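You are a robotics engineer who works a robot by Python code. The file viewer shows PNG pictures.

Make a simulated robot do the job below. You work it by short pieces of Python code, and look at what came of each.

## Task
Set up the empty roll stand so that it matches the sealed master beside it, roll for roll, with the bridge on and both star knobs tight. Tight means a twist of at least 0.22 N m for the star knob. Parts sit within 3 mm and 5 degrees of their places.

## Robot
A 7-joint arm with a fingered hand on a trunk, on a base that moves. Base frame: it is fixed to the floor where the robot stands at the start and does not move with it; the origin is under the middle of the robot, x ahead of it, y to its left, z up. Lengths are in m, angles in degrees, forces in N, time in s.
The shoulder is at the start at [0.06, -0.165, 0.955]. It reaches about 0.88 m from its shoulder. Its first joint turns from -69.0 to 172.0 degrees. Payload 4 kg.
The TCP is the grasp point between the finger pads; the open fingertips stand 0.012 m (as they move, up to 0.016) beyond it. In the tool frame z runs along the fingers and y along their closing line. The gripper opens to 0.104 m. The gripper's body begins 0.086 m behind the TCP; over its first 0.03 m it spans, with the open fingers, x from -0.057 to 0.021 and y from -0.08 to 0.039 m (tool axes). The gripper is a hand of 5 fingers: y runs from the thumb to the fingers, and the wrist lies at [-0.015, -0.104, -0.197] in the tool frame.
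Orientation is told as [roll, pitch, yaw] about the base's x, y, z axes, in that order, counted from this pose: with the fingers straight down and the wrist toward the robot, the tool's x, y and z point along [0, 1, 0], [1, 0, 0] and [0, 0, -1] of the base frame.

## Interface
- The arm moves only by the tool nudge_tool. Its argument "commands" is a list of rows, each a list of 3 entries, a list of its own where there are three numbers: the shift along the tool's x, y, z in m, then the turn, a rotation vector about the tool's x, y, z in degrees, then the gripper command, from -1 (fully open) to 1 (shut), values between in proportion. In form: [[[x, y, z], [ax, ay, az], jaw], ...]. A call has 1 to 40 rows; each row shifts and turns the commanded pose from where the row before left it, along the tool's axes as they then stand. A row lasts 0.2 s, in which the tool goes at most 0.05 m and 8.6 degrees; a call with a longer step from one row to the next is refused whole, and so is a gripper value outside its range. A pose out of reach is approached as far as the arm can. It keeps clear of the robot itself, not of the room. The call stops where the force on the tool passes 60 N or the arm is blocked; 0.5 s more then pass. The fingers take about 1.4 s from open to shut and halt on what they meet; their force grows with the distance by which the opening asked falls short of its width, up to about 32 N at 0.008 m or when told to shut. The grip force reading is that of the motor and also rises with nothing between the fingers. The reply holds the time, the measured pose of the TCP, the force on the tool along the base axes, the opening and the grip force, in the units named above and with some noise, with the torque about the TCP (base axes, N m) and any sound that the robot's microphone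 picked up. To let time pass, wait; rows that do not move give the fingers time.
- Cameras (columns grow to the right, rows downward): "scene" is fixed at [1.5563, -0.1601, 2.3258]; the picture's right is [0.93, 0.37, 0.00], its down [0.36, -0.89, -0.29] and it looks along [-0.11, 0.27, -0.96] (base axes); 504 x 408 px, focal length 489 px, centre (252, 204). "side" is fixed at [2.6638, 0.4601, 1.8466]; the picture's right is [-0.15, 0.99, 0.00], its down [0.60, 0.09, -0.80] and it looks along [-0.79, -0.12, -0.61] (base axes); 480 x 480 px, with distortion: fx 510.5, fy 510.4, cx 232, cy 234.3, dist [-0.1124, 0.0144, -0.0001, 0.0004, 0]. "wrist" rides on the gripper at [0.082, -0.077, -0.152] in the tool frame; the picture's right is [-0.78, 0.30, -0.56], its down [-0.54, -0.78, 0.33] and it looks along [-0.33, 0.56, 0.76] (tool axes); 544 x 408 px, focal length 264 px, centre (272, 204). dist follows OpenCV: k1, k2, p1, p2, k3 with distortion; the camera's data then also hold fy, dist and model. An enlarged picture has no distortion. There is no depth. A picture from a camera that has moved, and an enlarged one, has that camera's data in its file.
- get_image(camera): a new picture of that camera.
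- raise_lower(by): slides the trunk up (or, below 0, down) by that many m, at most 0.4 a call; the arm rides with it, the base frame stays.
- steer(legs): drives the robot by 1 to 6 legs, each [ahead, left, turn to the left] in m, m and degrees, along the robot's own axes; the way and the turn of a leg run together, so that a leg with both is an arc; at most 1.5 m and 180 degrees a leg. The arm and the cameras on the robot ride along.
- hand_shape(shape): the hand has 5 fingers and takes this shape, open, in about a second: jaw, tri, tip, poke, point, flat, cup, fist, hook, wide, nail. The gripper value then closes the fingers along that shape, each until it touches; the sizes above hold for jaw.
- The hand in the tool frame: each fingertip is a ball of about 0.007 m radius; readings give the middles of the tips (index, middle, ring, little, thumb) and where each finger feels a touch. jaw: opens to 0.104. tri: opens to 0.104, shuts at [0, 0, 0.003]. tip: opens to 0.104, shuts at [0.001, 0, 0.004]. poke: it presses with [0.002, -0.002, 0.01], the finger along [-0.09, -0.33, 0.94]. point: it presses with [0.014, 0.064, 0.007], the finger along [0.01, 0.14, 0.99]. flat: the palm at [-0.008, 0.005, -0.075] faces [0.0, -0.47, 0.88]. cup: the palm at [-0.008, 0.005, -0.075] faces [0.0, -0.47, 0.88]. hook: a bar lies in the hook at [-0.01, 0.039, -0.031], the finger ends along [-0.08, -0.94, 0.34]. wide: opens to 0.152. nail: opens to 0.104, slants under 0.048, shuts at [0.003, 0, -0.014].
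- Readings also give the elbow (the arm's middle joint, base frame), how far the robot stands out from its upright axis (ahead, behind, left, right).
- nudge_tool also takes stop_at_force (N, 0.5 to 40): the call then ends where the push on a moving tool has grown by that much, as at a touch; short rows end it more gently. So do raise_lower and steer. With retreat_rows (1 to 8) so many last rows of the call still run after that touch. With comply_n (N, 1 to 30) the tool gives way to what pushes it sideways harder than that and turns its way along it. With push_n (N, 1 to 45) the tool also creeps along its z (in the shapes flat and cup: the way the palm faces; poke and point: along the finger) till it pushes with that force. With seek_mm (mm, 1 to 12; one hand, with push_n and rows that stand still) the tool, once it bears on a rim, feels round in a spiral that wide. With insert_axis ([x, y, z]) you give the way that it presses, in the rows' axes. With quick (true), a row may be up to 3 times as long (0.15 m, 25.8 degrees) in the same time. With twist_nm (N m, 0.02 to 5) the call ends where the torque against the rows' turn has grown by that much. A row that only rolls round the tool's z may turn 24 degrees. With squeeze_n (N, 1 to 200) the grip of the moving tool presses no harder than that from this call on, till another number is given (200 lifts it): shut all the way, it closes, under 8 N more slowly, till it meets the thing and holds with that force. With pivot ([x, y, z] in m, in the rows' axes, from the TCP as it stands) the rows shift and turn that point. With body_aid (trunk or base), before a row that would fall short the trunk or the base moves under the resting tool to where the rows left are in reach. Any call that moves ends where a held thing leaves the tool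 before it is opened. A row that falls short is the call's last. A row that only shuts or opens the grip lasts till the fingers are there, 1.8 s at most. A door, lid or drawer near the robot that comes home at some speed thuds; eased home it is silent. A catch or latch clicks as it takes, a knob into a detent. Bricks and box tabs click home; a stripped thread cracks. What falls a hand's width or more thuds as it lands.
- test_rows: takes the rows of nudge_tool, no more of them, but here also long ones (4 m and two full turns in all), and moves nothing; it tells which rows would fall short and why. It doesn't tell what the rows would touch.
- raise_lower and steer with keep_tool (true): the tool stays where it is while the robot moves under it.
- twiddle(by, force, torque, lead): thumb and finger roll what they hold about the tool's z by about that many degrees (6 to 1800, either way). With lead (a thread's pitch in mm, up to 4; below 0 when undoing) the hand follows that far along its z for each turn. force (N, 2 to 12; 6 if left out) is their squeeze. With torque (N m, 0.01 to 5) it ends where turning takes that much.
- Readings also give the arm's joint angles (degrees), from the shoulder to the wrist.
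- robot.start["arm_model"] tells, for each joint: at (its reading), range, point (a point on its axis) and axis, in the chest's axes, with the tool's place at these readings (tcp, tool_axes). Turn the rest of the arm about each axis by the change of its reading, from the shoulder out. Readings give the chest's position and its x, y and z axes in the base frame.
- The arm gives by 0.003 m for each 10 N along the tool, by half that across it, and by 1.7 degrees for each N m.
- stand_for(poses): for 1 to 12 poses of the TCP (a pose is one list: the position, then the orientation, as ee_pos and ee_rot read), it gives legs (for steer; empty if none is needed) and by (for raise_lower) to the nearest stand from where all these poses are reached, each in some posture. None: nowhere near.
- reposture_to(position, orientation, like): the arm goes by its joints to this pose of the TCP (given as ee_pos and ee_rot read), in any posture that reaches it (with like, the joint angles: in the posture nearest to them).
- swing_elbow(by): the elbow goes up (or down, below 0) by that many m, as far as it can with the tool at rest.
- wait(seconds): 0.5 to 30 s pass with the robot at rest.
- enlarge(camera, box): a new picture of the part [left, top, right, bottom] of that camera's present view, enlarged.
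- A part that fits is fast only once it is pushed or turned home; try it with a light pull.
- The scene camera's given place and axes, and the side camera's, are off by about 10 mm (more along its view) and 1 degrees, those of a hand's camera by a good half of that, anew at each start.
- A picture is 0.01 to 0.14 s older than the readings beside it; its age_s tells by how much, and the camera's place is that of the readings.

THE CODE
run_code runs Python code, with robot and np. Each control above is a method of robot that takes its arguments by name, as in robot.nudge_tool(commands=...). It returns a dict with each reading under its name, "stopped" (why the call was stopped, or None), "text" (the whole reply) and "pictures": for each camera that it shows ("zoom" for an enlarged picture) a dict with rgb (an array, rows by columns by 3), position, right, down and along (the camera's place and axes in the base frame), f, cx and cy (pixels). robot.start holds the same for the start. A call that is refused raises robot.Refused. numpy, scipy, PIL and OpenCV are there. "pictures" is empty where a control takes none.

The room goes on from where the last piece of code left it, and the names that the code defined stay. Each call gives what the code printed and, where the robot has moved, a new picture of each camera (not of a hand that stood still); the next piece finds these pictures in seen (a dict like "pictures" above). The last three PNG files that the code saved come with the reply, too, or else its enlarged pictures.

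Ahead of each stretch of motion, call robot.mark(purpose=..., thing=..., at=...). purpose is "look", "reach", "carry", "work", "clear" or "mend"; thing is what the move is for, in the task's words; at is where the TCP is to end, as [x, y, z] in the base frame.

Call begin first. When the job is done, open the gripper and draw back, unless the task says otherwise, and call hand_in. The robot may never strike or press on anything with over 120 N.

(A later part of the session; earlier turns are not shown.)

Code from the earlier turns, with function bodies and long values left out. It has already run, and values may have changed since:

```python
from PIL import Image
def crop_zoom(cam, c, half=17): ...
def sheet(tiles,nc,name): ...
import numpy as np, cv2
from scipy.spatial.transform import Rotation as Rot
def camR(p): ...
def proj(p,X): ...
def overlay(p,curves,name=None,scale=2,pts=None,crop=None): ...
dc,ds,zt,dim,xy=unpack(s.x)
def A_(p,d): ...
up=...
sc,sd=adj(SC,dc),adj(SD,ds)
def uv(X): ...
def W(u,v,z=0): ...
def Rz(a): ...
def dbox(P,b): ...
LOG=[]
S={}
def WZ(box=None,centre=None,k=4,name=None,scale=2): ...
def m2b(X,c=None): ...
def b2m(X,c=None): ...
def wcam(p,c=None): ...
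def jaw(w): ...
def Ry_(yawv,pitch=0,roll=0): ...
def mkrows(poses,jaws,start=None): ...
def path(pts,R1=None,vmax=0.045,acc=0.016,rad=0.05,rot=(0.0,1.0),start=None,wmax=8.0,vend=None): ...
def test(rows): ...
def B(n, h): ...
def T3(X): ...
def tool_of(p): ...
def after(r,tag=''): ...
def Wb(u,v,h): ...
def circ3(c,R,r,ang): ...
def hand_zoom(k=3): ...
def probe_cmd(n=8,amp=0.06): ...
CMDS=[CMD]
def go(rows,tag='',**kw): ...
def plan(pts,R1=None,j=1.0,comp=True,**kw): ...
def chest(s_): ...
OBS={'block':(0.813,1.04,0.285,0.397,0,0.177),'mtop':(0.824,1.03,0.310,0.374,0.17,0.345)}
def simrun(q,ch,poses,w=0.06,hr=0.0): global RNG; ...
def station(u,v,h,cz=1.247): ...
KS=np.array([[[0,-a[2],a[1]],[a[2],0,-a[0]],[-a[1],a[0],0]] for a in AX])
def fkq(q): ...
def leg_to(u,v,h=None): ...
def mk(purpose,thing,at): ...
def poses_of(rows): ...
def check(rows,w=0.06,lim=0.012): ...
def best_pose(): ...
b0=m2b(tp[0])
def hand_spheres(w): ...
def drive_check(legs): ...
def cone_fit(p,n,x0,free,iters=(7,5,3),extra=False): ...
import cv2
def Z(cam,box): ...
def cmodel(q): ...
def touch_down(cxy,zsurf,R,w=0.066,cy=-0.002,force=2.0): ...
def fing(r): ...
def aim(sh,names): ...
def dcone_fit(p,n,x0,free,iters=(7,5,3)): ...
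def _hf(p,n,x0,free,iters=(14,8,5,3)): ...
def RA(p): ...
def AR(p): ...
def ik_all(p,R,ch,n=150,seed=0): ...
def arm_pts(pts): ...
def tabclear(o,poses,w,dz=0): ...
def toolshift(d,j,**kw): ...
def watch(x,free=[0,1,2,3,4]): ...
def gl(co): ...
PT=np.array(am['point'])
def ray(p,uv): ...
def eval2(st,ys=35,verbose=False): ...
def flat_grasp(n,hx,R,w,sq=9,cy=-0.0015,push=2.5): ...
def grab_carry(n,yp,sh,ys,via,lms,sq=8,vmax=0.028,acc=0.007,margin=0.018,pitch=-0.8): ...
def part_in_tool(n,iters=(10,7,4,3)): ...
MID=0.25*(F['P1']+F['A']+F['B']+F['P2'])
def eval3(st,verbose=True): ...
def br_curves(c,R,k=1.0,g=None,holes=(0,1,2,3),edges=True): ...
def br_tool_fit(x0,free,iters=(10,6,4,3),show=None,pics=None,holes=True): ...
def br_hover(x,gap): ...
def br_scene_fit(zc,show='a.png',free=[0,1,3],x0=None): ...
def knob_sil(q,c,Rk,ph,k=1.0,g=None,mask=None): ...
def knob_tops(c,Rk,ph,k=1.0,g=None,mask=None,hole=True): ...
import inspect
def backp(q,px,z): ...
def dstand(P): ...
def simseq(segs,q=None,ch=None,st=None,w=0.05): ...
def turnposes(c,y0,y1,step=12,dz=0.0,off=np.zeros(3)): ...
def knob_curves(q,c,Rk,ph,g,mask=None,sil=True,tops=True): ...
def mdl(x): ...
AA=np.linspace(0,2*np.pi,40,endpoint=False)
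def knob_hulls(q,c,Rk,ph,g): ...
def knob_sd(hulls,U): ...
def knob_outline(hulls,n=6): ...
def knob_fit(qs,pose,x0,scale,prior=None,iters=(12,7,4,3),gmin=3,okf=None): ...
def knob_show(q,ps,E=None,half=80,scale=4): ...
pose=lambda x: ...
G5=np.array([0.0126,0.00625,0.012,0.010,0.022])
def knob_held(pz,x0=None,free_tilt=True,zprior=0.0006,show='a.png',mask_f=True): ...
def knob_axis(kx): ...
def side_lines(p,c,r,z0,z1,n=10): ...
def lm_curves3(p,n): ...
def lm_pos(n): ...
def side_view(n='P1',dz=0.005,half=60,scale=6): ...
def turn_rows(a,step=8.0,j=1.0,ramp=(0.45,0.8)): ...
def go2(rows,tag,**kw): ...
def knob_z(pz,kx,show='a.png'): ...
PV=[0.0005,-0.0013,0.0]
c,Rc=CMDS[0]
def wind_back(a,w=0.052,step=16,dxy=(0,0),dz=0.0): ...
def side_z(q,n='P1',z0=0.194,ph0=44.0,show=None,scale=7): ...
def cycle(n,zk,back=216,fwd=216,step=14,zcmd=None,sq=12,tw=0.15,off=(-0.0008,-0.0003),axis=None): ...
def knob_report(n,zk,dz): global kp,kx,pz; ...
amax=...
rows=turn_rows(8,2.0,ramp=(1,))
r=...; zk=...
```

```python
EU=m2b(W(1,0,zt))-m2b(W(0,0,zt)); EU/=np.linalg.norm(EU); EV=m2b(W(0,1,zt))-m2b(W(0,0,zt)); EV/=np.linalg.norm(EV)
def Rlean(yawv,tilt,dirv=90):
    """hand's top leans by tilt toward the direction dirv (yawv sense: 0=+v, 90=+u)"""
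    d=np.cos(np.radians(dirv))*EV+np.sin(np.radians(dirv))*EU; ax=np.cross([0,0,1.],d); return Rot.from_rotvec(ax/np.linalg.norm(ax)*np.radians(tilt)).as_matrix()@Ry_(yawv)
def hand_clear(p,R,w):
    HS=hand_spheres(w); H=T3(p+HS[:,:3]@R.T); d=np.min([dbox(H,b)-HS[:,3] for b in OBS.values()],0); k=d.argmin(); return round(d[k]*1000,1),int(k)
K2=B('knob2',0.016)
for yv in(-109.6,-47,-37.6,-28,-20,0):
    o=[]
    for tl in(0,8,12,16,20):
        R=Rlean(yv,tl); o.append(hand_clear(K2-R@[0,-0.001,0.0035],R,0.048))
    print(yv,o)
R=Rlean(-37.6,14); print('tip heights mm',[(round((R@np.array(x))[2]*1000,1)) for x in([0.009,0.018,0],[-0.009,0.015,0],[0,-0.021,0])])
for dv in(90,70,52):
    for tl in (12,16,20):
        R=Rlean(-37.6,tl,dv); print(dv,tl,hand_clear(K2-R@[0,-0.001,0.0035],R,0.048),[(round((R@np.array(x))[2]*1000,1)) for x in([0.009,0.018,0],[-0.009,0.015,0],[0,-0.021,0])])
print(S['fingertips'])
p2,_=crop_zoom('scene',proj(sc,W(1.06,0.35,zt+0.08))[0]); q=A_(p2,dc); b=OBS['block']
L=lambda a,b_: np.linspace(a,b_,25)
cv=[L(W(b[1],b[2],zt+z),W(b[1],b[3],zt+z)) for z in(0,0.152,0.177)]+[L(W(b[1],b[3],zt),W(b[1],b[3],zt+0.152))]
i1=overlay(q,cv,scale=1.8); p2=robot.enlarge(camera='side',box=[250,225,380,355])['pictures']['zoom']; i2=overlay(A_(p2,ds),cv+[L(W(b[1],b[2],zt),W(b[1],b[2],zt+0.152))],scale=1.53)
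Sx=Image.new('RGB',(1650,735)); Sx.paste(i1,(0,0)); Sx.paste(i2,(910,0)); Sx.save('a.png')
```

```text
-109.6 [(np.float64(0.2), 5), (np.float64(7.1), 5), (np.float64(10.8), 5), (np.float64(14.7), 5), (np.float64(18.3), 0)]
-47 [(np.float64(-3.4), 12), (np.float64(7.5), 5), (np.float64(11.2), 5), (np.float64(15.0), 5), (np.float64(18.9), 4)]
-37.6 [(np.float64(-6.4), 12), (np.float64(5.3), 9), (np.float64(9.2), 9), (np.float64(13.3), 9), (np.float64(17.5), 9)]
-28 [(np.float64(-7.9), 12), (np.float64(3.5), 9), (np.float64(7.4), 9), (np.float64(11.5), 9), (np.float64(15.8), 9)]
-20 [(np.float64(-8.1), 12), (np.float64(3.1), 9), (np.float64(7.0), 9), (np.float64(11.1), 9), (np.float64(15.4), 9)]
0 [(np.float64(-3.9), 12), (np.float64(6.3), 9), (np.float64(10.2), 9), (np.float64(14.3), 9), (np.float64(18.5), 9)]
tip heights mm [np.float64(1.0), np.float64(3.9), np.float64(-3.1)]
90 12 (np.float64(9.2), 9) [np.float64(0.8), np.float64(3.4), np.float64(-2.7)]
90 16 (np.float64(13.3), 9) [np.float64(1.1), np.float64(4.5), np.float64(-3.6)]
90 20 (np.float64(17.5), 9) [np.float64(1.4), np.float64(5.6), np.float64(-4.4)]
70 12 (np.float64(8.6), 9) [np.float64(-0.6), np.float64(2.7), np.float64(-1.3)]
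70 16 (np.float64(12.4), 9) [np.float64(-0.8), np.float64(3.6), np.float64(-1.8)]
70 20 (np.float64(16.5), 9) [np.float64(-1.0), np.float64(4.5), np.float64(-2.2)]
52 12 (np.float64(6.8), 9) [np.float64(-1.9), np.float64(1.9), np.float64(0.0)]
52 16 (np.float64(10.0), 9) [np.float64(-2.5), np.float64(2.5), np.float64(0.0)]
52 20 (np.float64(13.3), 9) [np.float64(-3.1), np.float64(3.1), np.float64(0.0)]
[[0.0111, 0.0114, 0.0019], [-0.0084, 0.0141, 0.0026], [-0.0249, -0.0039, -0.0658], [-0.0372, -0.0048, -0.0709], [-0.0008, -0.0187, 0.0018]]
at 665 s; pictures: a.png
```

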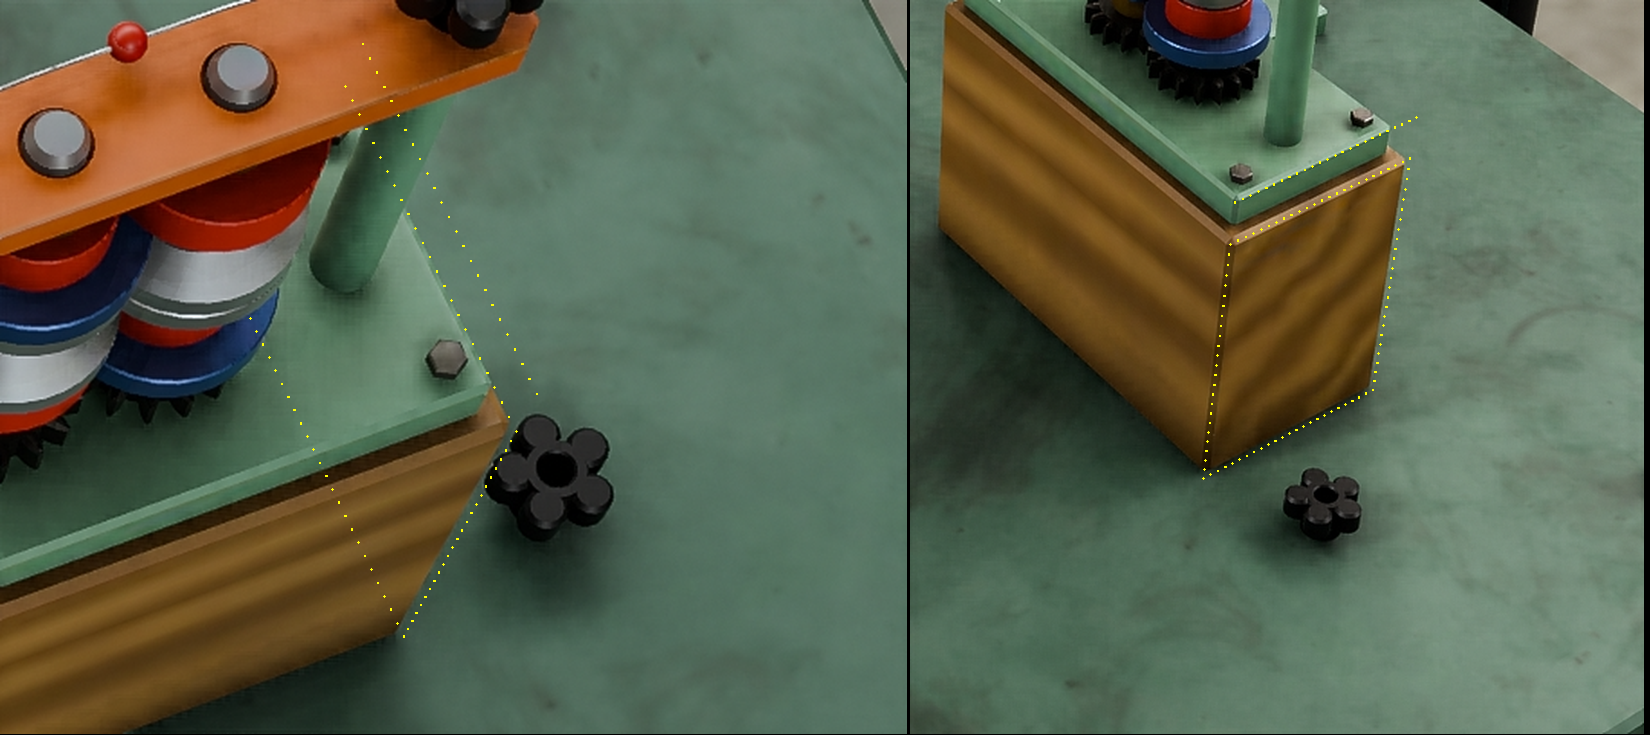

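```python
R2=Rlean(-42,12,75); TK=K2-R2@[0,-0.001,0.0035]; print(hand_clear(TK,R2,0.048))
c,Rc=CMDS[0]; up=path([c+[0,0,0.05]],Rc,start=CMDS[0]); q_up,_,_=simrun(S['joint angles'],chest(S),up,0.05)
ch0=chest(S); b0=T3([*S['robot x, y, heading'][:2],0])[0,:2]; print(b0,T3(ch0[0]))
for (bu,bv,dz) in[(0.95,-0.417,0),(1.0,-0.417,0),(1.05,-0.417,0),(1.0,-0.38,0),(1.05,-0.38,0),(1.0,-0.35,0)]:
    d=Wb(bu,bv,0)-Wb(b0[0],b0[1],0); d[2]=dz; ch=(ch0[0]+d,ch0[1]); st=(up[-1][0]+d,Rc); print('stand',bu,bv,dz,'tcp',T3(st[0])[0].round(3))
    simseq([('reach',[Wb(1.15,0.34,0.17),TK-R2[:,2]*0.05,TK],R2,dict(rad=0.1,rot=(0.0,0.7))),
      ('carry',[TK-R2[:,2]*0.06,Wb(1.14,0.2,0.17),Wb(0.88,0.15,0.25),B('P2',0.24),B('P2',0.2)],Ry_(135),dict(rad=0.12,rot=(0.25,0.95),vmax=0.025)),
      ('t1',lambda st:turnposes(B('P2',0.19),135,27),None,0),('t2',lambda st:turnposes(B('P2',0.19),27,-81),None,0),('back',lambda st:turnposes(B('P2',0.19),-81,135),None,0)],q=q_up,ch=ch,st=st,w=0.048)
```

```text
(np.float64(10.1), 9)
Traceback (most recent call last):
  File "code205", line 2, in <module>
    c,Rc=CMDS[0]; up=path([c+[0,0,0.05]],Rc,start=CMDS[0]); q_up,_,_=simrun(S['joint angles'],chest(S),up,0.05)
                                                                     ~~~~~~^^^^^^^^^^^^^^^^^^^^^^^^^^^^^^^^^^^^
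  File "code34", line 20, in simrun
    try: o=sim(q,poses,ch)
           ~~~^^^^^^^^^^^^
  File "code32", line 5, in sim
    t,Rq,_,_=fkq(q); prev=(c+Rc@t,Rc@Rq)
             ~~~^^^
  File "code35", line 10, in fkq
    return R@TCP0+t,R@TA,np.einsum('nij,nj->ni',RR,PT)+TT,np.einsum('nij,nj->ni',RR,AX)
                                                          ~~~~~~~~~^^^^^^^^^^^^^^^^^^^^
ValueError: einstein sum subscripts string contains too many subscripts for operand 1
at 665 s; pictures: none, as the robot has not moved
```

```python
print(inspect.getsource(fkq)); AXK=Wb(0.6103,0.1499,0)
am=robot.start['arm_model']; print(am if not isinstance(am,dict) else {k:(v if k!='joints' else v[0]) for k,v in am.items()}); print(PT)
import linecache
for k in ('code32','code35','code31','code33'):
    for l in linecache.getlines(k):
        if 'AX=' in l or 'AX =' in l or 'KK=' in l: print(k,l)
```

```text
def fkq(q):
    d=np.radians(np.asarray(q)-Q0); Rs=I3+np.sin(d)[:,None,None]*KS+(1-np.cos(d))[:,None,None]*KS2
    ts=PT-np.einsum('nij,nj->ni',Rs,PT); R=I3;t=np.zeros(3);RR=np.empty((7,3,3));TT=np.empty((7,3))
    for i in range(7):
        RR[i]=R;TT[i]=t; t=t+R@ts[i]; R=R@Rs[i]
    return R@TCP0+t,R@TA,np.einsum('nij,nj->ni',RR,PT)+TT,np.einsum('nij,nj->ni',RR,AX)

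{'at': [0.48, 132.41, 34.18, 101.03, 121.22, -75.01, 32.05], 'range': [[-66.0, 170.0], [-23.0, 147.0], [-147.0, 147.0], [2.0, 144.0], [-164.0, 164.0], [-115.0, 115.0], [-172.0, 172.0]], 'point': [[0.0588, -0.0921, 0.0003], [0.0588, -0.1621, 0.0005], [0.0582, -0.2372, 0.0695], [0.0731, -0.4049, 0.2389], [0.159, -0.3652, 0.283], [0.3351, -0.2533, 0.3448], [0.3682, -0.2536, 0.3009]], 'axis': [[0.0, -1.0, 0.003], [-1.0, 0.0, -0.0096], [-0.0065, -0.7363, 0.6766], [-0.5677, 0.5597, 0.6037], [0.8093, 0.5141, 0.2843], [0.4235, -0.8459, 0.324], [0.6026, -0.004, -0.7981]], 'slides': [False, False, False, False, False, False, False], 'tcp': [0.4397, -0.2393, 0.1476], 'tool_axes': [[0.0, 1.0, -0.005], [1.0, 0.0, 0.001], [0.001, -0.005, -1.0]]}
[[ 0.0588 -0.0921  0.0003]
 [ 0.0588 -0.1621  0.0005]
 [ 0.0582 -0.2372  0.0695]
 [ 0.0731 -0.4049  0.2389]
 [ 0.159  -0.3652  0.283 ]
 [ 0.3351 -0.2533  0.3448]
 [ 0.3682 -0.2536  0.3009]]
at 665 s; pictures: none, as the robot has not moved
```

```python
AX=np.array([[K[2,1],K[0,2],K[1,0]] for K in KS]); print(np.abs(AX-np.array(am['axis'])).max())
t_,R_,_,_=fkq(S['joint angles']); c_,Rc_=chest(S); print('model - reading mm',((c_+Rc_@t_-S['ee_pos'])*1000).round(1))
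c,Rc=CMDS[0]; up=path([c+[0,0,0.05]],Rc,start=CMDS[0]); q_up,_,_=simrun(S['joint angles'],chest(S),up,0.05)
ch0=chest(S); b0=T3([*S['robot x, y, heading'][:2],0])[0,:2]; print(b0,T3(ch0[0]))
for (bu,bv,dz) in[(0.95,-0.417,0),(1.0,-0.417,0),(1.05,-0.417,0),(1.0,-0.38,0),(1.05,-0.38,0),(1.0,-0.35,0)]:
    d=Wb(bu,bv,0)-Wb(b0[0],b0[1],0); d[2]=dz; ch=(ch0[0]+d,ch0[1]); st=(up[-1][0]+d,Rc); print('stand',bu,bv,dz,'tcp',T3(st[0])[0].round(3))
    simseq([('reach',[Wb(1.15,0.34,0.17),TK-R2[:,2]*0.05,TK],R2,dict(rad=0.1,rot=(0.0,0.7))),
      ('carry',[TK-R2[:,2]*0.06,Wb(1.14,0.2,0.17),Wb(0.88,0.15,0.25),B('P2',0.24),B('P2',0.2)],Ry_(135),dict(rad=0.12,rot=(0.25,0.95),vmax=0.025)),
      ('t1',lambda st:turnposes(B('P2',0.19),135,27),None,0),('t2',lambda st:turnposes(B('P2',0.19),27,-81),None,0),('back',lambda st:turnposes(B('P2',0.19),-81,135),None,0)],q=q_up,ch=ch,st=st,w=0.048)
```

```text
5.284832520391358e-05
model - reading mm [-1.1  1.5  3.1]
[ 0.4662 -0.4174] [[ 0.4654 -0.4129  0.4198]]
stand 0.95 -0.417 0 tcp [1.093 0.15  0.236]
   reach 11 [  79.   32. -126.   29.   79.  -75.   99.] [1.01 0.07 0.35] {'armM': 0.091, 'armS': 0.23, 'handM': 0.01, 'handS': 0.265, 'err': 0.0, 'tab': 0.166, 'dq': 14.025}
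   carry 32 [ 103.  113.  -99.   87.  121. -104. -105.] [ 0.6  -0.07  0.39] {'armM': 0.091, 'armS': 0.167, 'handM': 0.012, 'handS': 0.023, 'err': 0.0, 'tab': 0.177, 'dq': 15.255}
   t1 9 [ 89. 138. -95. 123.  81. -48.  11.] [ 0.55 -0.21  0.42] {'armM': 0.122, 'armS': 0.169, 'handM': 0.095, 'handS': 0.014, 'err': 0.0, 'tab': 0.32, 'dq': 20.655}
   t2 9 [  60.  111.  -73.  121.   71. -105.  143.] [ 0.61 -0.05  0.48] {'armM': 0.155, 'armS': 0.19, 'handM': 0.068, 'handS': 0.014, 'err': 0.0, 'tab': 0.35, 'dq': 20.726}
   back 18 [  83.  112.  -91.   86.  128.  -96. -111.] [ 0.6  -0.07  0.43] {'armM': 0.101, 'armS': 0.177, 'handM': 0.091, 'handS': 0.014, 'err': 0.0, 'tab': 0.35, 'dq': 39.977}
stand 1.0 -0.417 0 tcp [1.143 0.15  0.236]
   reach 11 [  83.   41. -129.   44.   76.  -73.  104.] [1.01 0.09 0.37] {'armM': 0.086, 'armS': 0.242, 'handM': 0.01, 'handS': 0.309, 'err': 0.0, 'tab': 0.166, 'dq': 11.229}
   carry 32 [  90.  115.  -93.   81.  124. -104. -115.] [ 0.64 -0.08  0.42] {'armM': 0.086, 'armS': 0.171, 'handM': 0.012, 'handS': 0.023, 'err': 0.0, 'tab': 0.177, 'dq': 14.534}
   t1 9 [ 41. 140. -90. 117. 146. -11. -39.] [ 0.66 -0.17  0.61] {'armM': 0.122, 'armS': 0.176, 'handM': 0.095, 'handS': 0.014, 'err': 0.003, 'tab': 0.348, 'dq': 25.387}
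   t2 9 [-32. 140. -62. 110. 140. -20. 103.] [0.9  0.02 0.63] {'armM': 0.134, 'armS': 0.117, 'handM': 0.068, 'handS': 0.014, 'err': 0.091, 'tab': 0.293, 'dq': 27.874}
   back 18 [  76.  115.  -89.   81.  130.  -98. -119.] [ 0.64 -0.08  0.45] {'armM': 0.101, 'armS': 0.177, 'handM': 0.091, 'handS': 0.014, 'err': 0.009, 'tab': 0.346, 'dq': 58.522}
stand 1.05 -0.417 0 tcp [1.193 0.15  0.236]
   reach 11 [  86.   49. -131.   53.   73.  -71.  107.] [1.02 0.1  0.39] {'armM': 0.085, 'armS': 0.255, 'handM': 0.01, 'handS': 0.321, 'err': 0.0, 'tab': 0.166, 'dq': 9.357}
   carry 32 [  76.  116.  -89.   74.  129. -103. -126.] [ 0.69 -0.09  0.45] {'armM': 0.085, 'armS': 0.177, 'handM': 0.012, 'handS': 0.023, 'err': 0.0, 'tab': 0.177, 'dq': 14.372}
   t1 9 [ 46. 140. -95. 109. 157. -19. -54.] [ 0.7  -0.18  0.59] {'armM': 0.122, 'armS': 0.177, 'handM': 0.095, 'handS': 0.014, 'err': 0.02, 'tab': 0.346, 'dq': 23.529}
   t2 9 [-36. 140. -68. 109. 156. -15.  86.] [0.96 0.03 0.62] {'armM': 0.14, 'armS': 0.129, 'handM': 0.068, 'handS': 0.014, 'err': 0.072, 'tab': 0.304, 'dq': 26.124}
   back 18 [-14. 124. -73.  74.   9.  85.  11.] [0.84 0.01 0.59] {'armM': 0.101, 'armS': 0.177, 'handM': 0.091, 'handS': 0.014, 'err': 0.016, 'tab': 0.338, 'dq': 77.594}
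stand 1.0 -0.38 0 tcp [1.143 0.187 0.236]
   reach 11 [  87.   45. -131.   58.   72.  -76.  113.] [0.99 0.13 0.39] {'armM': 0.065, 'armS': 0.236, 'handM': 0.01, 'handS': 0.311, 'err': 0.0, 'tab': 0.166, 'dq': 9.242}
   carry 32 [  94.  121.  -94.   90.  122. -104. -111.] [ 0.62 -0.08  0.41] {'armM': 0.065, 'armS': 0.159, 'handM': 0.012, 'handS': 0.023, 'err': 0.0, 'tab': 0.177, 'dq': 14.288}
   t1 9 [ 37. 140. -92. 121. 157.  -7. -64.] [ 0.67 -0.12  0.62] {'armM': 0.122, 'armS': 0.166, 'handM': 0.095, 'handS': 0.014, 'err': 0.032, 'tab': 0.331, 'dq': 37.196}
   t2 9 [-38. 140. -64. 118. 157.  -7.  89.] [0.92 0.08 0.61] {'armM': 0.151, 'armS': 0.097, 'handM': 0.068, 'handS': 0.014, 'err': 0.112, 'tab': 0.269, 'dq': 47.609}
   back 18 [-18. 133. -71.  90.  15.  77.   9.] [0.83 0.04 0.63] {'armM': 0.101, 'armS': 0.153, 'handM': 0.091, 'handS': 0.014, 'err': 0.042, 'tab': 0.322, 'dq': 78.739}
stand 1.05 -0.38 0 tcp [1.193 0.187 0.236]
   reach 11 [  90.   52. -133.   65.   69.  -74.  115.] [0.99 0.13 0.4 ] {'armM': 0.066, 'armS': 0.249, 'handM': 0.01, 'handS': 0.321, 'err': 0.0, 'tab': 0.166, 'dq': 7.493}
   carry 32 [  82.  123.  -91.   84.  126. -103. -122.] [ 0.67 -0.08  0.44] {'armM': 0.066, 'armS': 0.162, 'handM': 0.012, 'handS': 0.023, 'err': 0.0, 'tab': 0.177, 'dq': 13.968}
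   t1 9 [ 47. 140. -98. 112. 157. -17. -56.] [ 0.7  -0.15  0.59] {'armM': 0.122, 'armS': 0.16, 'handM': 0.095, 'handS': 0.014, 'err': 0.034, 'tab': 0.328, 'dq': 32.613}
   t2 9 [-35. 140. -72. 117. 157.  -5.  84.] [0.96 0.07 0.62] {'armM': 0.153, 'armS': 0.121, 'handM': 0.068, 'handS': 0.014, 'err': 0.082, 'tab': 0.297, 'dq': 78.9}
   back 18 [-14. 129. -78.  84.  12.  81.   6.] [0.85 0.04 0.61] {'armM': 0.101, 'armS': 0.155, 'handM': 0.091, 'handS': 0.014, 'err': 0.058, 'tab': 0.321, 'dq': 81.031}
stand 1.0 -0.35 0 tcp [1.143 0.217 0.236]
   reach 10 [  90.   47. -132.   67.   71.  -79.  119.] [0.97 0.16 0.4 ] {'armM': 0.047, 'armS': 0.235, 'handM': 0.01, 'handS': 0.313, 'err': 0.0, 'tab': 0.166, 'dq': 8.76}
   carry 32 [  96.  126.  -94.   97.  121. -105. -108.] [ 0.61 -0.07  0.4 ] {'armM': 0.047, 'armS': 0.126, 'handM': 0.012, 'handS': 0.023, 'err': 0.008, 'tab': 0.177, 'dq': 16.008}
   t1 9 [ 38. 140. -95. 125. 157.  -5. -66.] [ 0.67 -0.1   0.62] {'armM': 0.122, 'armS': 0.149, 'handM': 0.095, 'handS': 0.014, 'err': 0.044, 'tab': 0.319, 'dq': 41.092}
   t2 9 [-42. 140. -68. 132. 157.  14.  88.] [0.92 0.11 0.6 ] {'armM': 0.19, 'armS': 0.109, 'handM': 0.068, 'handS': 0.014, 'err': 0.124, 'tab': 0.269, 'dq': 69.948}
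   back 18 [-40. 140. -76.  97.  34.  81. -11.] [0.92 0.11 0.61] {'armM': 0.101, 'armS': 0.127, 'handM': 0.091, 'handS': 0.014, 'err': 0.101, 'tab': 0.289, 'dq': 43.066}
at 665 s; pictures: none, as the robot has not moved
```

```python
print(T3(station(0.466,-0.417,2.9,1.2645)[0]), np.round(ch0[1],3))
for (bu,bv,h) in[(1.02,-0.39,-20),(1.05,-0.38,-25),(1.02,-0.36,-25),(1.05,-0.36,-35)]:
    dR=Rz(h-2.9); pb0=Wb(b0[0],b0[1],0); pb1=Wb(bu,bv,0); pb1[2]=pb0[2]; mv=lambda X:pb1+dR@(X-pb0)
    ch=(mv(ch0[0]),dR@ch0[1]); st=(mv(up[-1][0]),dR@Rc); print('stand',bu,bv,h,'tcp',T3(st[0])[0].round(3),'shoulder',T3(ch[0]+ch[1]@PT[1])[0].round(3))
    simseq([('reach',[Wb(1.16,0.34,0.17),TK-R2[:,2]*0.05,TK],R2,dict(rad=0.1,rot=(0.0,0.7))),
      ('carry',[TK-R2[:,2]*0.06,Wb(1.14,0.2,0.17),Wb(0.88,0.15,0.25),B('P2',0.24),B('P2',0.2)],Ry_(135),dict(rad=0.12,rot=(0.25,0.95),vmax=0.025)),
      ('t1',lambda st:turnposes(B('P2',0.19),135,27),None,0),('t2',lambda st:turnposes(B('P2',0.19),27,-81),None,0),('back',lambda st:turnposes(B('P2',0.19),-81,135),None,0)],q=q_up,ch=ch,st=st,w=0.048)
```

```text
[[ 0.466  -0.4169  0.4198]] [[ 0.999 -0.051  0.002]
 [ 0.051  0.999 -0.002]
 [-0.002  0.002  1.   ]]
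stand 1.02 -0.39 -20 tcp [0.931 0.188 0.236] shoulder [ 0.899 -0.257  0.42 ]
   reach 13 [  78.    9. -124.   25.   74.  -75.   96.] [1.02 0.06 0.34] {'armM': 0.093, 'armS': 0.231, 'handM': -0.003, 'handS': 0.122, 'err': 0.0, 'tab': 0.166, 'dq': 13.258}
   carry 32 [ 132.   88. -136.   83.  126. -100. -111.] [ 0.61 -0.07  0.43] {'armM': 0.095, 'armS': 0.19, 'handM': 0.012, 'handS': 0.023, 'err': 0.0, 'tab': 0.177, 'dq': 16.299}
   t1 9 [ 127.  120. -117.  120.   75.  -67.    4.] [ 0.57 -0.22  0.32] {'armM': 0.122, 'armS': 0.167, 'handM': 0.095, 'handS': 0.014, 'err': 0.0, 'tab': 0.26, 'dq': 16.31}
   t2 9 [ -11.   93.    4.  121.   62. -107.  133.] [ 0.61 -0.08  0.43] {'armM': 0.167, 'armS': 0.186, 'handM': 0.068, 'handS': 0.014, 'err': 0.003, 'tab': 0.261, 'dq': 85.944}
   back 18 [-34. 134. -27.  83.   1.  77.  28.] [ 0.74 -0.01  0.6 ] {'armM': 0.101, 'armS': 0.177, 'handM': 0.091, 'handS': 0.014, 'err': 0.0, 'tab': 0.35, 'dq': 17.076}
stand 1.05 -0.38 -25 tcp [0.911 0.188 0.236] shoulder [ 0.918 -0.258  0.42 ]
   reach 13 [  80.    9. -125.   32.   72.  -75.   98.] [1.01 0.07 0.35] {'armM': 0.092, 'armS': 0.231, 'handM': -0.006, 'handS': 0.105, 'err': 0.0, 'tab': 0.166, 'dq': 12.609}
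   carry 32 [ 128.   82. -136.   81.  129.  -99. -116.] [ 0.63 -0.08  0.44] {'armM': 0.092, 'armS': 0.194, 'handM': 0.012, 'handS': 0.023, 'err': 0.0, 'tab': 0.177, 'dq': 16.901}
   t1 9 [ 126.  116. -118.  118.   79.  -64.    1.] [ 0.59 -0.23  0.33] {'armM': 0.122, 'armS': 0.172, 'handM': 0.095, 'handS': 0.014, 'err': 0.0, 'tab': 0.276, 'dq': 16.681}
   t2 9 [ 132.   82. -140.  118.   65. -107.  135.] [ 0.63 -0.08  0.45] {'armM': 0.155, 'armS': 0.19, 'handM': 0.068, 'handS': 0.014, 'err': 0.0, 'tab': 0.277, 'dq': 17.249}
   back 18 [ 129.   82. -140.   81.  130.  -97. -117.] [ 0.63 -0.07  0.45] {'armM': 0.101, 'armS': 0.171, 'handM': 0.091, 'handS': 0.014, 'err': 0.0, 'tab': 0.259, 'dq': 16.556}
stand 1.02 -0.36 -25 tcp [0.881 0.208 0.236] shoulder [ 0.888 -0.238  0.42 ]
   reach 13 [  80.    7. -125.   34.   72.  -77.  101.] [1.   0.08 0.35] {'armM': 0.084, 'armS': 0.217, 'handM': -0.011, 'handS': 0.09, 'err': 0.0, 'tab': 0.166, 'dq': 12.901}
   carry 32 [ 129.   84. -135.   89.  129.  -96. -109.] [ 0.59 -0.06  0.44] {'armM': 0.084, 'armS': 0.193, 'handM': 0.012, 'handS': 0.023, 'err': 0.0, 'tab': 0.177, 'dq': 17.176}
   t1 9 [ 126.  116. -119.  125.   75.  -65.    7.] [ 0.56 -0.21  0.33] {'armM': 0.122, 'armS': 0.169, 'handM': 0.095, 'handS': 0.014, 'err': 0.0, 'tab': 0.274, 'dq': 16.832}
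   t2 9 [ 131.   79. -140.  122.   69. -108.  143.] [ 0.61 -0.04  0.46] {'armM': 0.154, 'armS': 0.189, 'handM': 0.068, 'handS': 0.014, 'err': 0.002, 'tab': 0.275, 'dq': 17.176}
   back 18 [ 131.   84. -140.   89.  129.  -94. -111.] [ 0.59 -0.06  0.44] {'armM': 0.101, 'armS': 0.168, 'handM': 0.091, 'handS': 0.014, 'err': 0.0, 'tab': 0.259, 'dq': 16.551}
stand 1.05 -0.36 -35 tcp [0.814 0.175 0.236] shoulder [ 0.899 -0.263  0.42 ]
   reach 15 [  76.   -7. -124.   19.   71.  -74.   92.] [1.03 0.04 0.33] {'armM': 0.089, 'armS': 0.236, 'handM': -0.011, 'handS': 0.047, 'err': 0.0, 'tab': 0.166, 'dq': 14.762}
   carry 32 [ 114.   70. -125.   82.  133.  -95. -116.] [ 0.62 -0.07  0.46] {'armM': 0.098, 'armS': 0.197, 'handM': 0.012, 'handS': 0.023, 'err': 0.0, 'tab': 0.177, 'dq': 18.682}
   t1 9 [ 119.  100. -120.  119.   80.  -54.    7.] [ 0.56 -0.22  0.39] {'armM': 0.122, 'armS': 0.177, 'handM': 0.095, 'handS': 0.014, 'err': 0.0, 'tab': 0.331, 'dq': 19.094}
   t2 9 [ 113.   69. -122.  117.   69. -106.  139.] [ 0.62 -0.06  0.46] {'armM': 0.155, 'armS': 0.191, 'handM': 0.068, 'handS': 0.014, 'err': 0.0, 'tab': 0.332, 'dq': 19.195}
   back 18 [ 113.   70. -126.   82.  134.  -93. -117.] [ 0.62 -0.07  0.46] {'armM': 0.101, 'armS': 0.177, 'handM': 0.091, 'handS': 0.014, 'err': 0.0, 'tab': 0.331, 'dq': 19.152}
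at 665 s; pictures: none, as the robot has not moved
```

```python
t,_=best_pose(); tgt=t+[0,0,0.052]; mk('clear','star knob',tgt)
c,Rc=CMDS[0]; ps=path([c+[0,0,0.052]],Rc,start=CMDS[0])
rows=[[[0,0,0],[0,0,0],jaw(0.048)]]+mkrows(ps,[jaw(0.048)]*len(ps),start=CMDS[0])
if test(rows): r=go(rows,'release')
q2,_=side_view('P1'); zk1,im2=side_z(q2,'P1',z0=0.1885,ph0=30)
p,_=crop_zoom('scene',proj(sc,np.r_[MID[:2],zt+0.17])[0]); im=Image.fromarray(p['rgb']).resize((1038,840),Image.LANCZOS); Sx=Image.new('RGB',(1878,840)); Sx.paste(im,(0,0)); Sx.paste(im2,(1038,0)); Sx.save('a.png')
leg=leg_to(0.99,-0.417); print(leg); drive_check([leg])
```

```text
5 rows: every row is in reach
release t=668.4 stop=None tcp=[0.6104 0.1487 0.2381] rpy=[  0.1   0.6 -48.7] F=[-0.2, 0.3, 0.2] T=[0.0, 0.0, 0.01] w=0.0494 g=0.2
     q [105.8, 61.4, -106.2, 110.4, 75.0, -115.5, 143.2] elbow [0.35 0.09 0.46] base [ 0.466 -0.417] 2.9 cz 1.2652 
     true-cmd mm [-0.3  1.9  0.3] deg [ 0.38 -0.12  0.05]
   side: top z 0.18851 lateral -0.2 phase 25.1
[0.39833729722495853, 0.3291988847801907, 0.0]
min clearance master, stand; base centre to table [0.115 0.047 0.45 ] end [ 0.99  -0.417] 2.9
at 668 s; pictures: scene, wrist, side, a.png
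```

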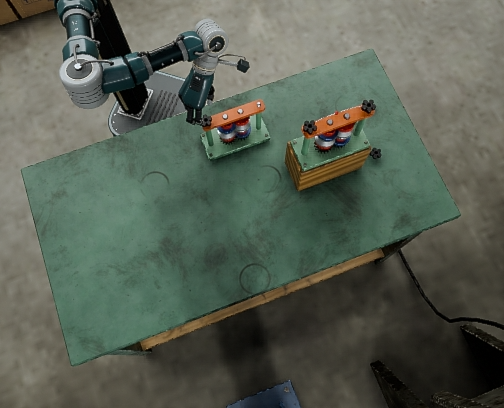

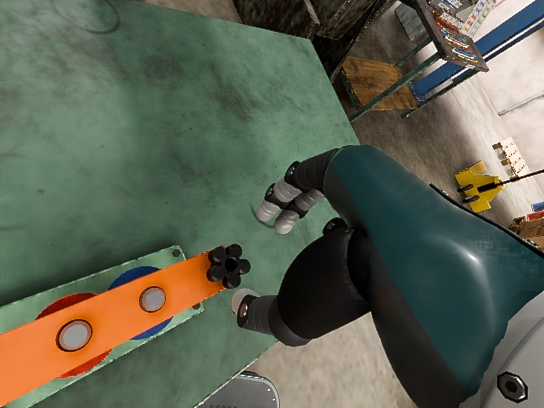

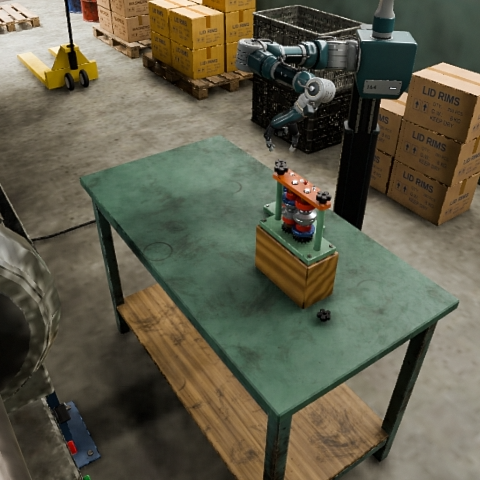

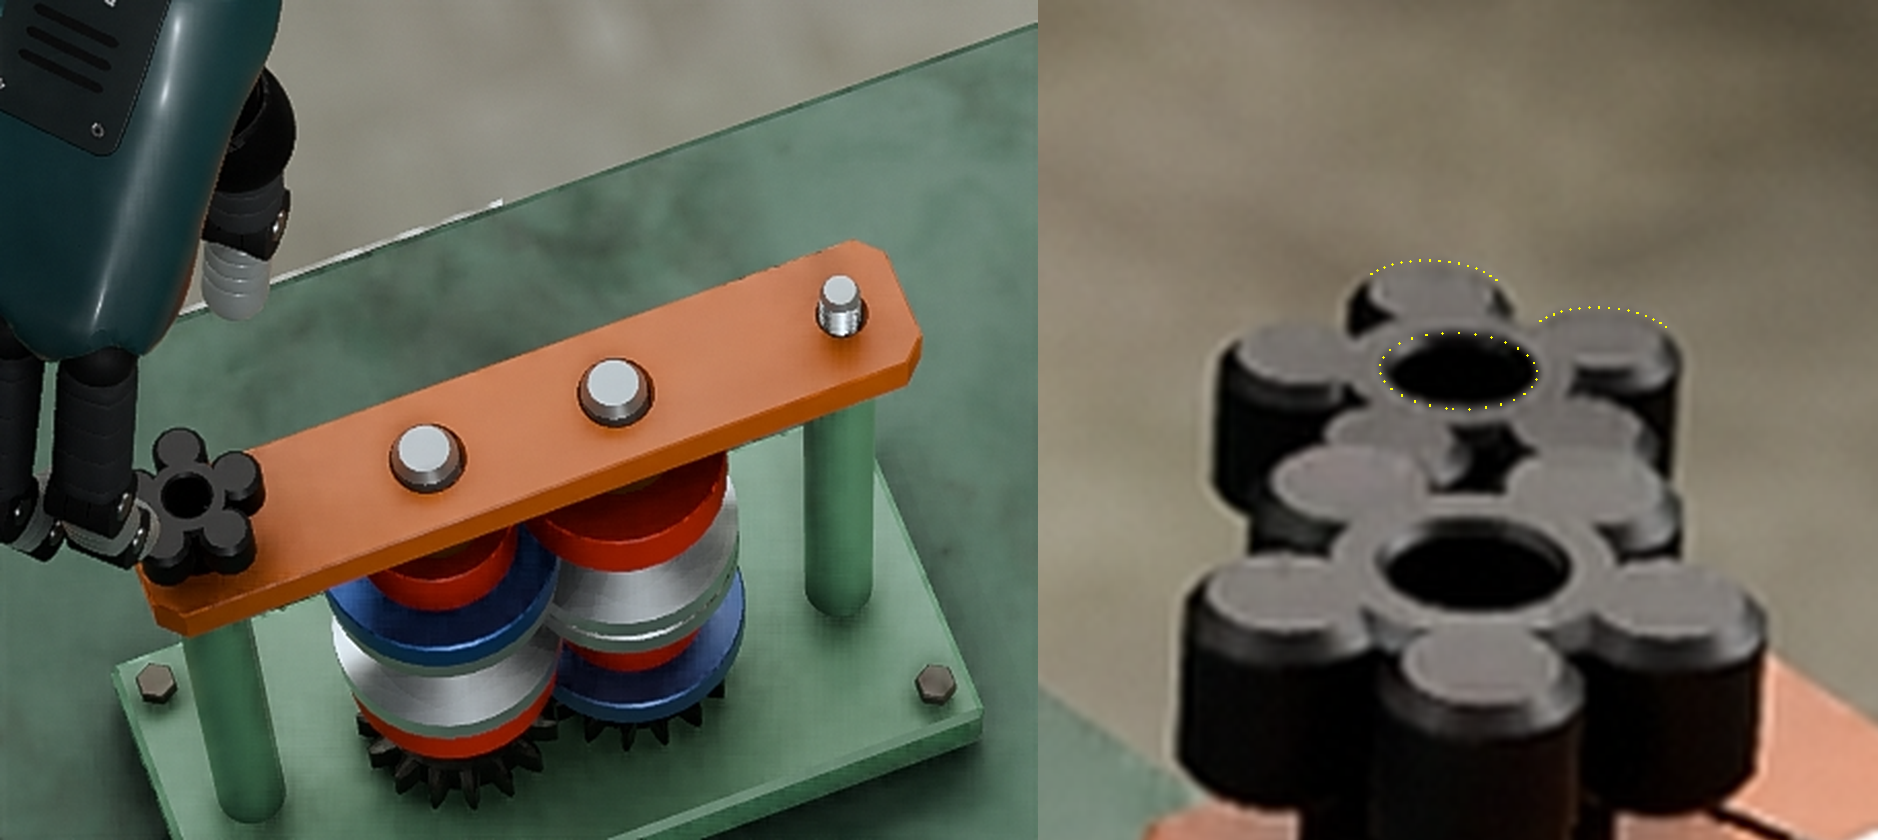

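```python
for px in[(437,226),(479,200),(390,195)]:
    xy=cv2.undistortPoints(np.array([[px]],float),np.array([[sd['f'],0,sd['cx']],[0,sd['fy'],sd['cy']],[0,0,1]]),np.array(sd['dist']))[0,0]; d=camR(sd).T@np.r_[xy,1]; X=sd['position']-d*sd['position'][2]/d[2]; print(uv(X).round(2))
print([ (k,v) for k,v in S.items() if 'stands out' in k or 'out' in k][:3])
bs=np.array([T3([*l['robot x, y, heading'][:2],0])[0,:2] for l in LOG if 'robot x, y, heading' in l]); print('base so far u',bs[:,0].min().round(2),bs[:,0].max().round(2),'v',bs[:,1].min().round(2),bs[:,1].max().round(2))
```

```text
[ 0.36 -1.36]
[ 0.33 -1.86]
[-0.06 -1.39]
[('stands out', [0.522, 0.24, 0.24, 0.532]), ("joints allow a turn about the tool's z of", [40.0, -300.0])]
base so far u -0.55 1.48 v -0.45 -0.16
at 668 s; pictures: none, as the robot has not moved
```

```python
mk('reach','star knob',TK)
r=robot.steer(legs=[leg]); after(r,'drive'); CMDS[0]=probe_cmd()
HOV=TK+np.array([0,0,0.014])
rows=plan([Wb(1.145,0.35,0.17),HOV-R2[:,2]*0.045,HOV],R2,j=jaw(0.048),comp=False,rad=0.12,rot=(0.0,0.7),vmax=0.04,acc=0.012)
ok,res=check(rows,0.048); print([hand_clear(p,Q,0.048)[0] for p,Q in poses_of(rows)])
```

```text
drive t=671.8 stop=None tcp=[1.1313 0.1449 0.238 ] rpy=[  0.2   0.6 -48.7] F=[-0.3, 0.6, -0.1] T=[0.03, 0.03, -0.01] w=0.0494 g=0.0
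     q [105.8, 61.4, -106.2, 110.3, 75.0, -115.5, 143.1] elbow [0.87 0.09 0.46] base [ 0.988 -0.422] 2.9 cz 1.2647 
cmd-true mm [-1.2 -1.8 -0. ] deg [ 0.09 -0.04 -0.1 ] rms 0.91 8
sim [  84.   40. -128.   42.   76.  -75.  103.] [1.   0.08 0.38] {'armM': 0.086, 'armS': 0.241, 'handM': 0.01, 'handS': 0.297, 'err': 0.0, 'tab': 0.18, 'dq': 17.699}
13 rows: every row is in reach
[np.float64(130.3), np.float64(114.6), np.float64(91.7), np.float64(68.8), np.float64(58.9), np.float64(60.5), np.float64(55.6), np.float64(42.9), np.float64(29.2), np.float64(20.0), np.float64(14.3), np.float64(11.4), np.float64(10.1)]
at 672 s; pictures: scene, wrist, side
```

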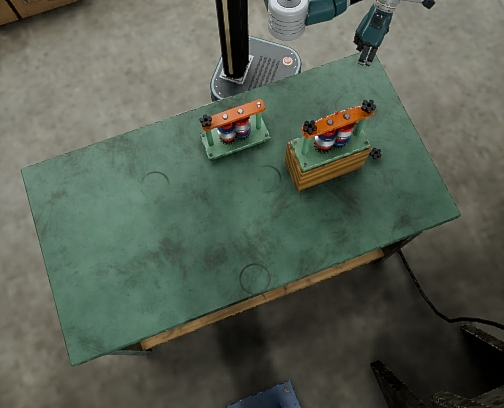

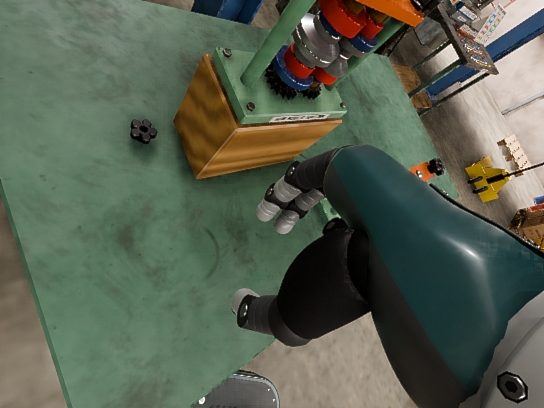

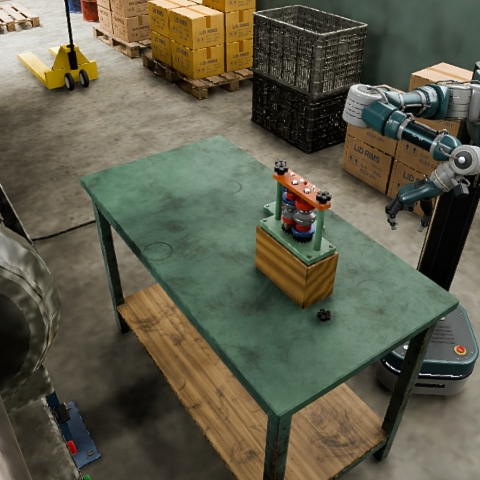

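```python
c2=B('knob2',0.022); ph2=np.radians(34.4-47.8)
pk=WZ(centre=proj(wcam(S['full']),c2)[0],k=6); qk=wcam(pk)
pose2=lambda x:(c2+np.r_[x[:2],0],np.eye(3),ph2+x[2]*50,G5)
x,obs=knob_fit([qk],pose2,np.zeros(3),0.001,iters=(16,10,5,3)); print('knob2 view - model mm',(x[:2]*1000).round(1),np.degrees(x[2]*50).round(1))
knob_show(qk,pose2(x),obs[0],half=110,scale=3).save('a.png')
if np.linalg.norm(x[:2])<0.005:
    HOV=TK+np.array([0,0,0.015])+0.002*EU+np.r_[x[:2],0]*0.5
    rows=plan([Wb(1.15,0.35,0.17),HOV-R2[:,2]*0.045+0.004*EU,HOV],R2,j=jaw(0.048),comp=False,rad=0.12,rot=(0.0,0.7),vmax=0.038,acc=0.010)
    ok,res=check(rows,0.048)
    if ok and res['handM']>0.008:
        r=go(rows,'reach'); fing(r); pz=hand_zoom(3.2); Image.fromarray(pz['rgb']).resize((1088,816),Image.LANCZOS).save('b.png')
```

```text
knob fit med 0.26 n 150
knob2 view - model mm [2.7 0.8] -0.2
sim [  84.   39. -128.   41.   76.  -75.  103.] [1.01 0.08 0.38] {'armM': 0.088, 'armS': 0.243, 'handM': 0.013, 'handS': 0.298, 'err': 0.0, 'tab': 0.181, 'dq': 17.721}
14 rows: every row is in reach
reach t=675.8 stop=None tcp=[1.0996 0.3748 0.0368] rpy=[-10.7  -5.4 -41.2] F=[0.5, 0.6, 0.9] T=[0.0, -0.01, 0.03] w=0.0494 g=0.0
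     q [79.6, 42.1, -113.4, 42.8, 64.4, -79.3, 101.5] elbow [0.99 0.08 0.37] base [ 0.989 -0.422] 2.9 cz 1.2651 
     true-cmd mm [-0.  -2.2  1.7] deg [ 0.01 -0.06  0.32]
      tips [[8.4, 31.9, 4.4], [-8.2, 31.9, 4.8], [0.1, -31.8, 2.8]] touch [None, None, None]
at 676 s; pictures: scene, wrist, side, a.png, b.png
```

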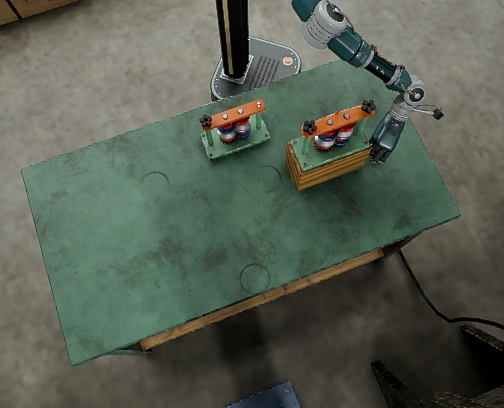

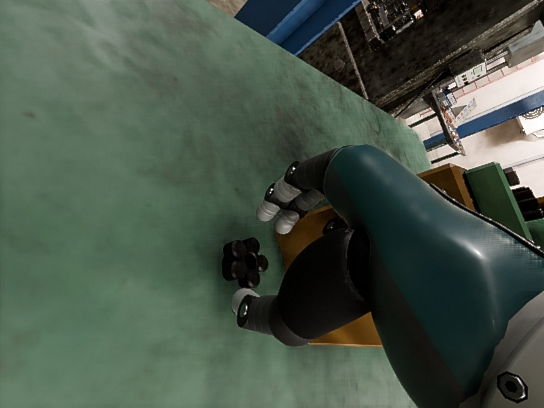

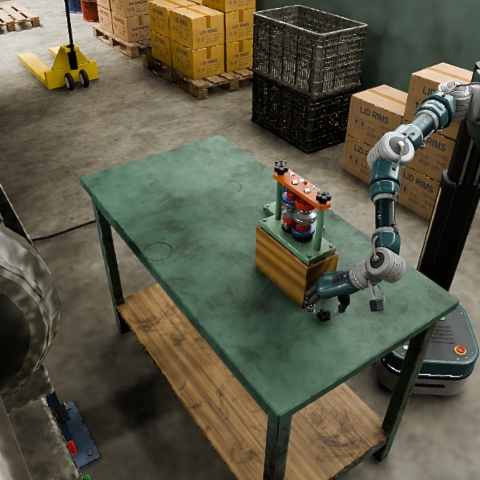

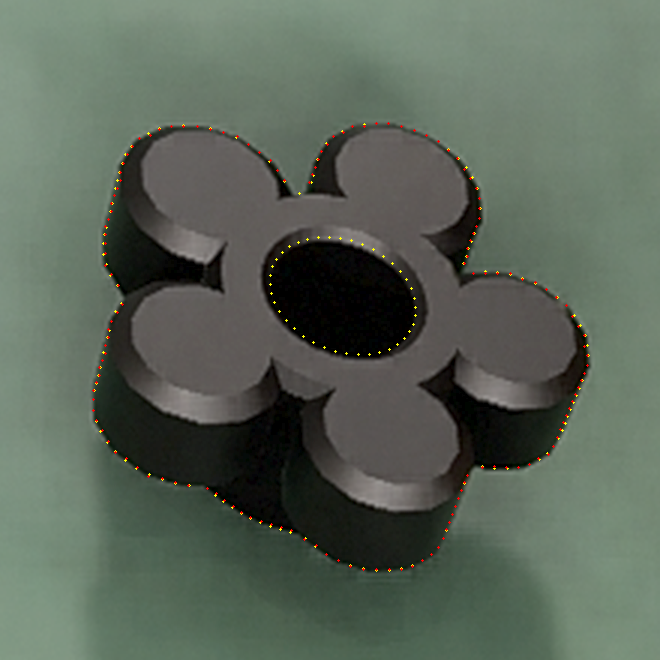

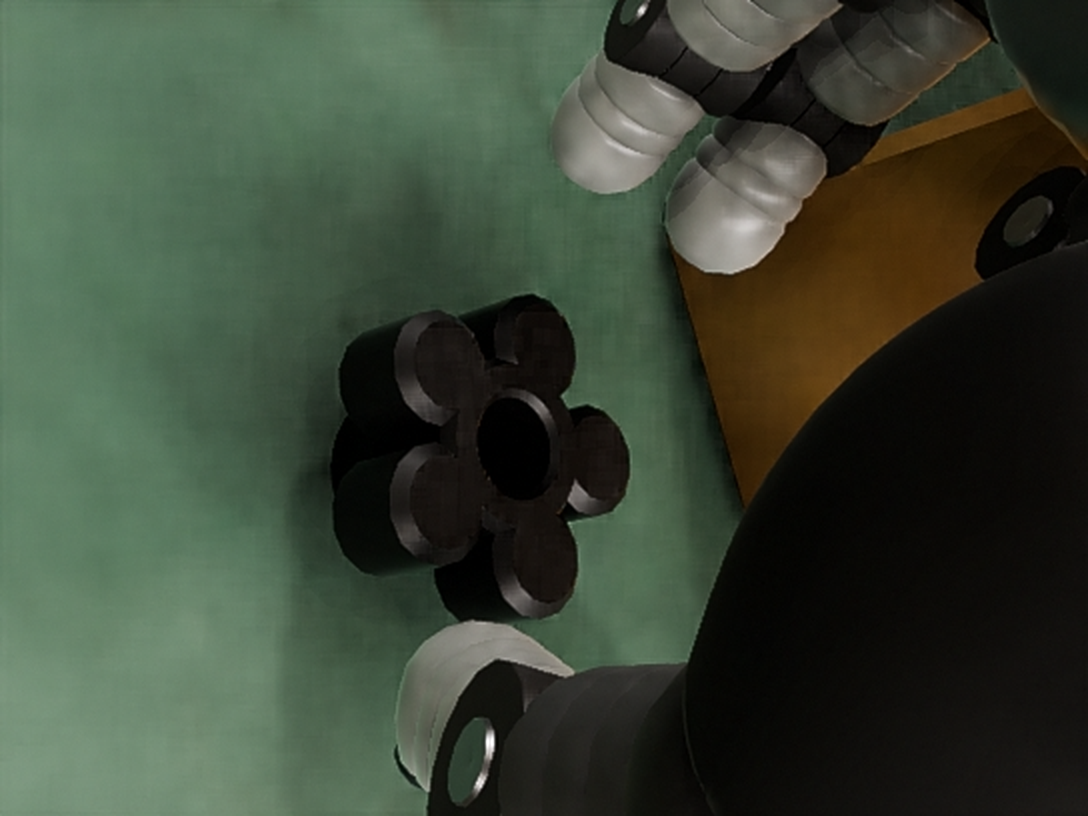

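```python
q=wcam(pz); t,Rt=tool_of(pz)
for zp in(0.0001,0.01):
    pose2=lambda x:(c2+x[:3],np.eye(3),ph2+x[3]*50,G5)
    x,obs=knob_fit([q],pose2,np.r_[0.001,0,0,0],0.001,iters=(14,8,4,3),prior=lambda x:np.r_[x[2]/zp*3]); print((x[:3]*1000).round(1),np.degrees(x[3]*50).round(1),'lobe mid in tool',(Rt.T@(c2+x[:3]-[0,0,0.006]-t)*1000).round(1))
    if zp<0.001: xk=x.copy()
i1=knob_show(q,pose2(xk),obs[0],half=105)
p2,_=crop_zoom('side',proj(sd,W(1.097,0.372,zt+0.04))[0]); q2=A_(p2,ds); Mx=camR(q2); cv=[b2m(t+Rt@np.array(S['fingertips'][i]))+0.0071*(np.cos(AA)[:,None]*Mx[0]+np.sin(AA)[:,None]*Mx[1]) for i in(0,1,4)]
cv.append(circ3(b2m(c2+xk[:3]),np.eye(3),0.0062,AA)); cc=proj(q2,W(1.097,0.372,zt+0.04))[0]
i2=overlay(q2,cv,scale=3,crop=[cc[0]-140,cc[1]-160,cc[0]+140,cc[1]+120]); sheet([i1,i2],2,'a.png')
```

```text
knob fit med 0.32 n 160
[ 0.9 -0.5 -1.2] -0.6 lobe mid in tool [ 1.  -2.  21.6]
knob fit med 0.31 n 160
[ 0.9 -0.5 -1.2] -0.6 lobe mid in tool [ 1.  -2.  21.6]
at 676 s; pictures: a.png
```

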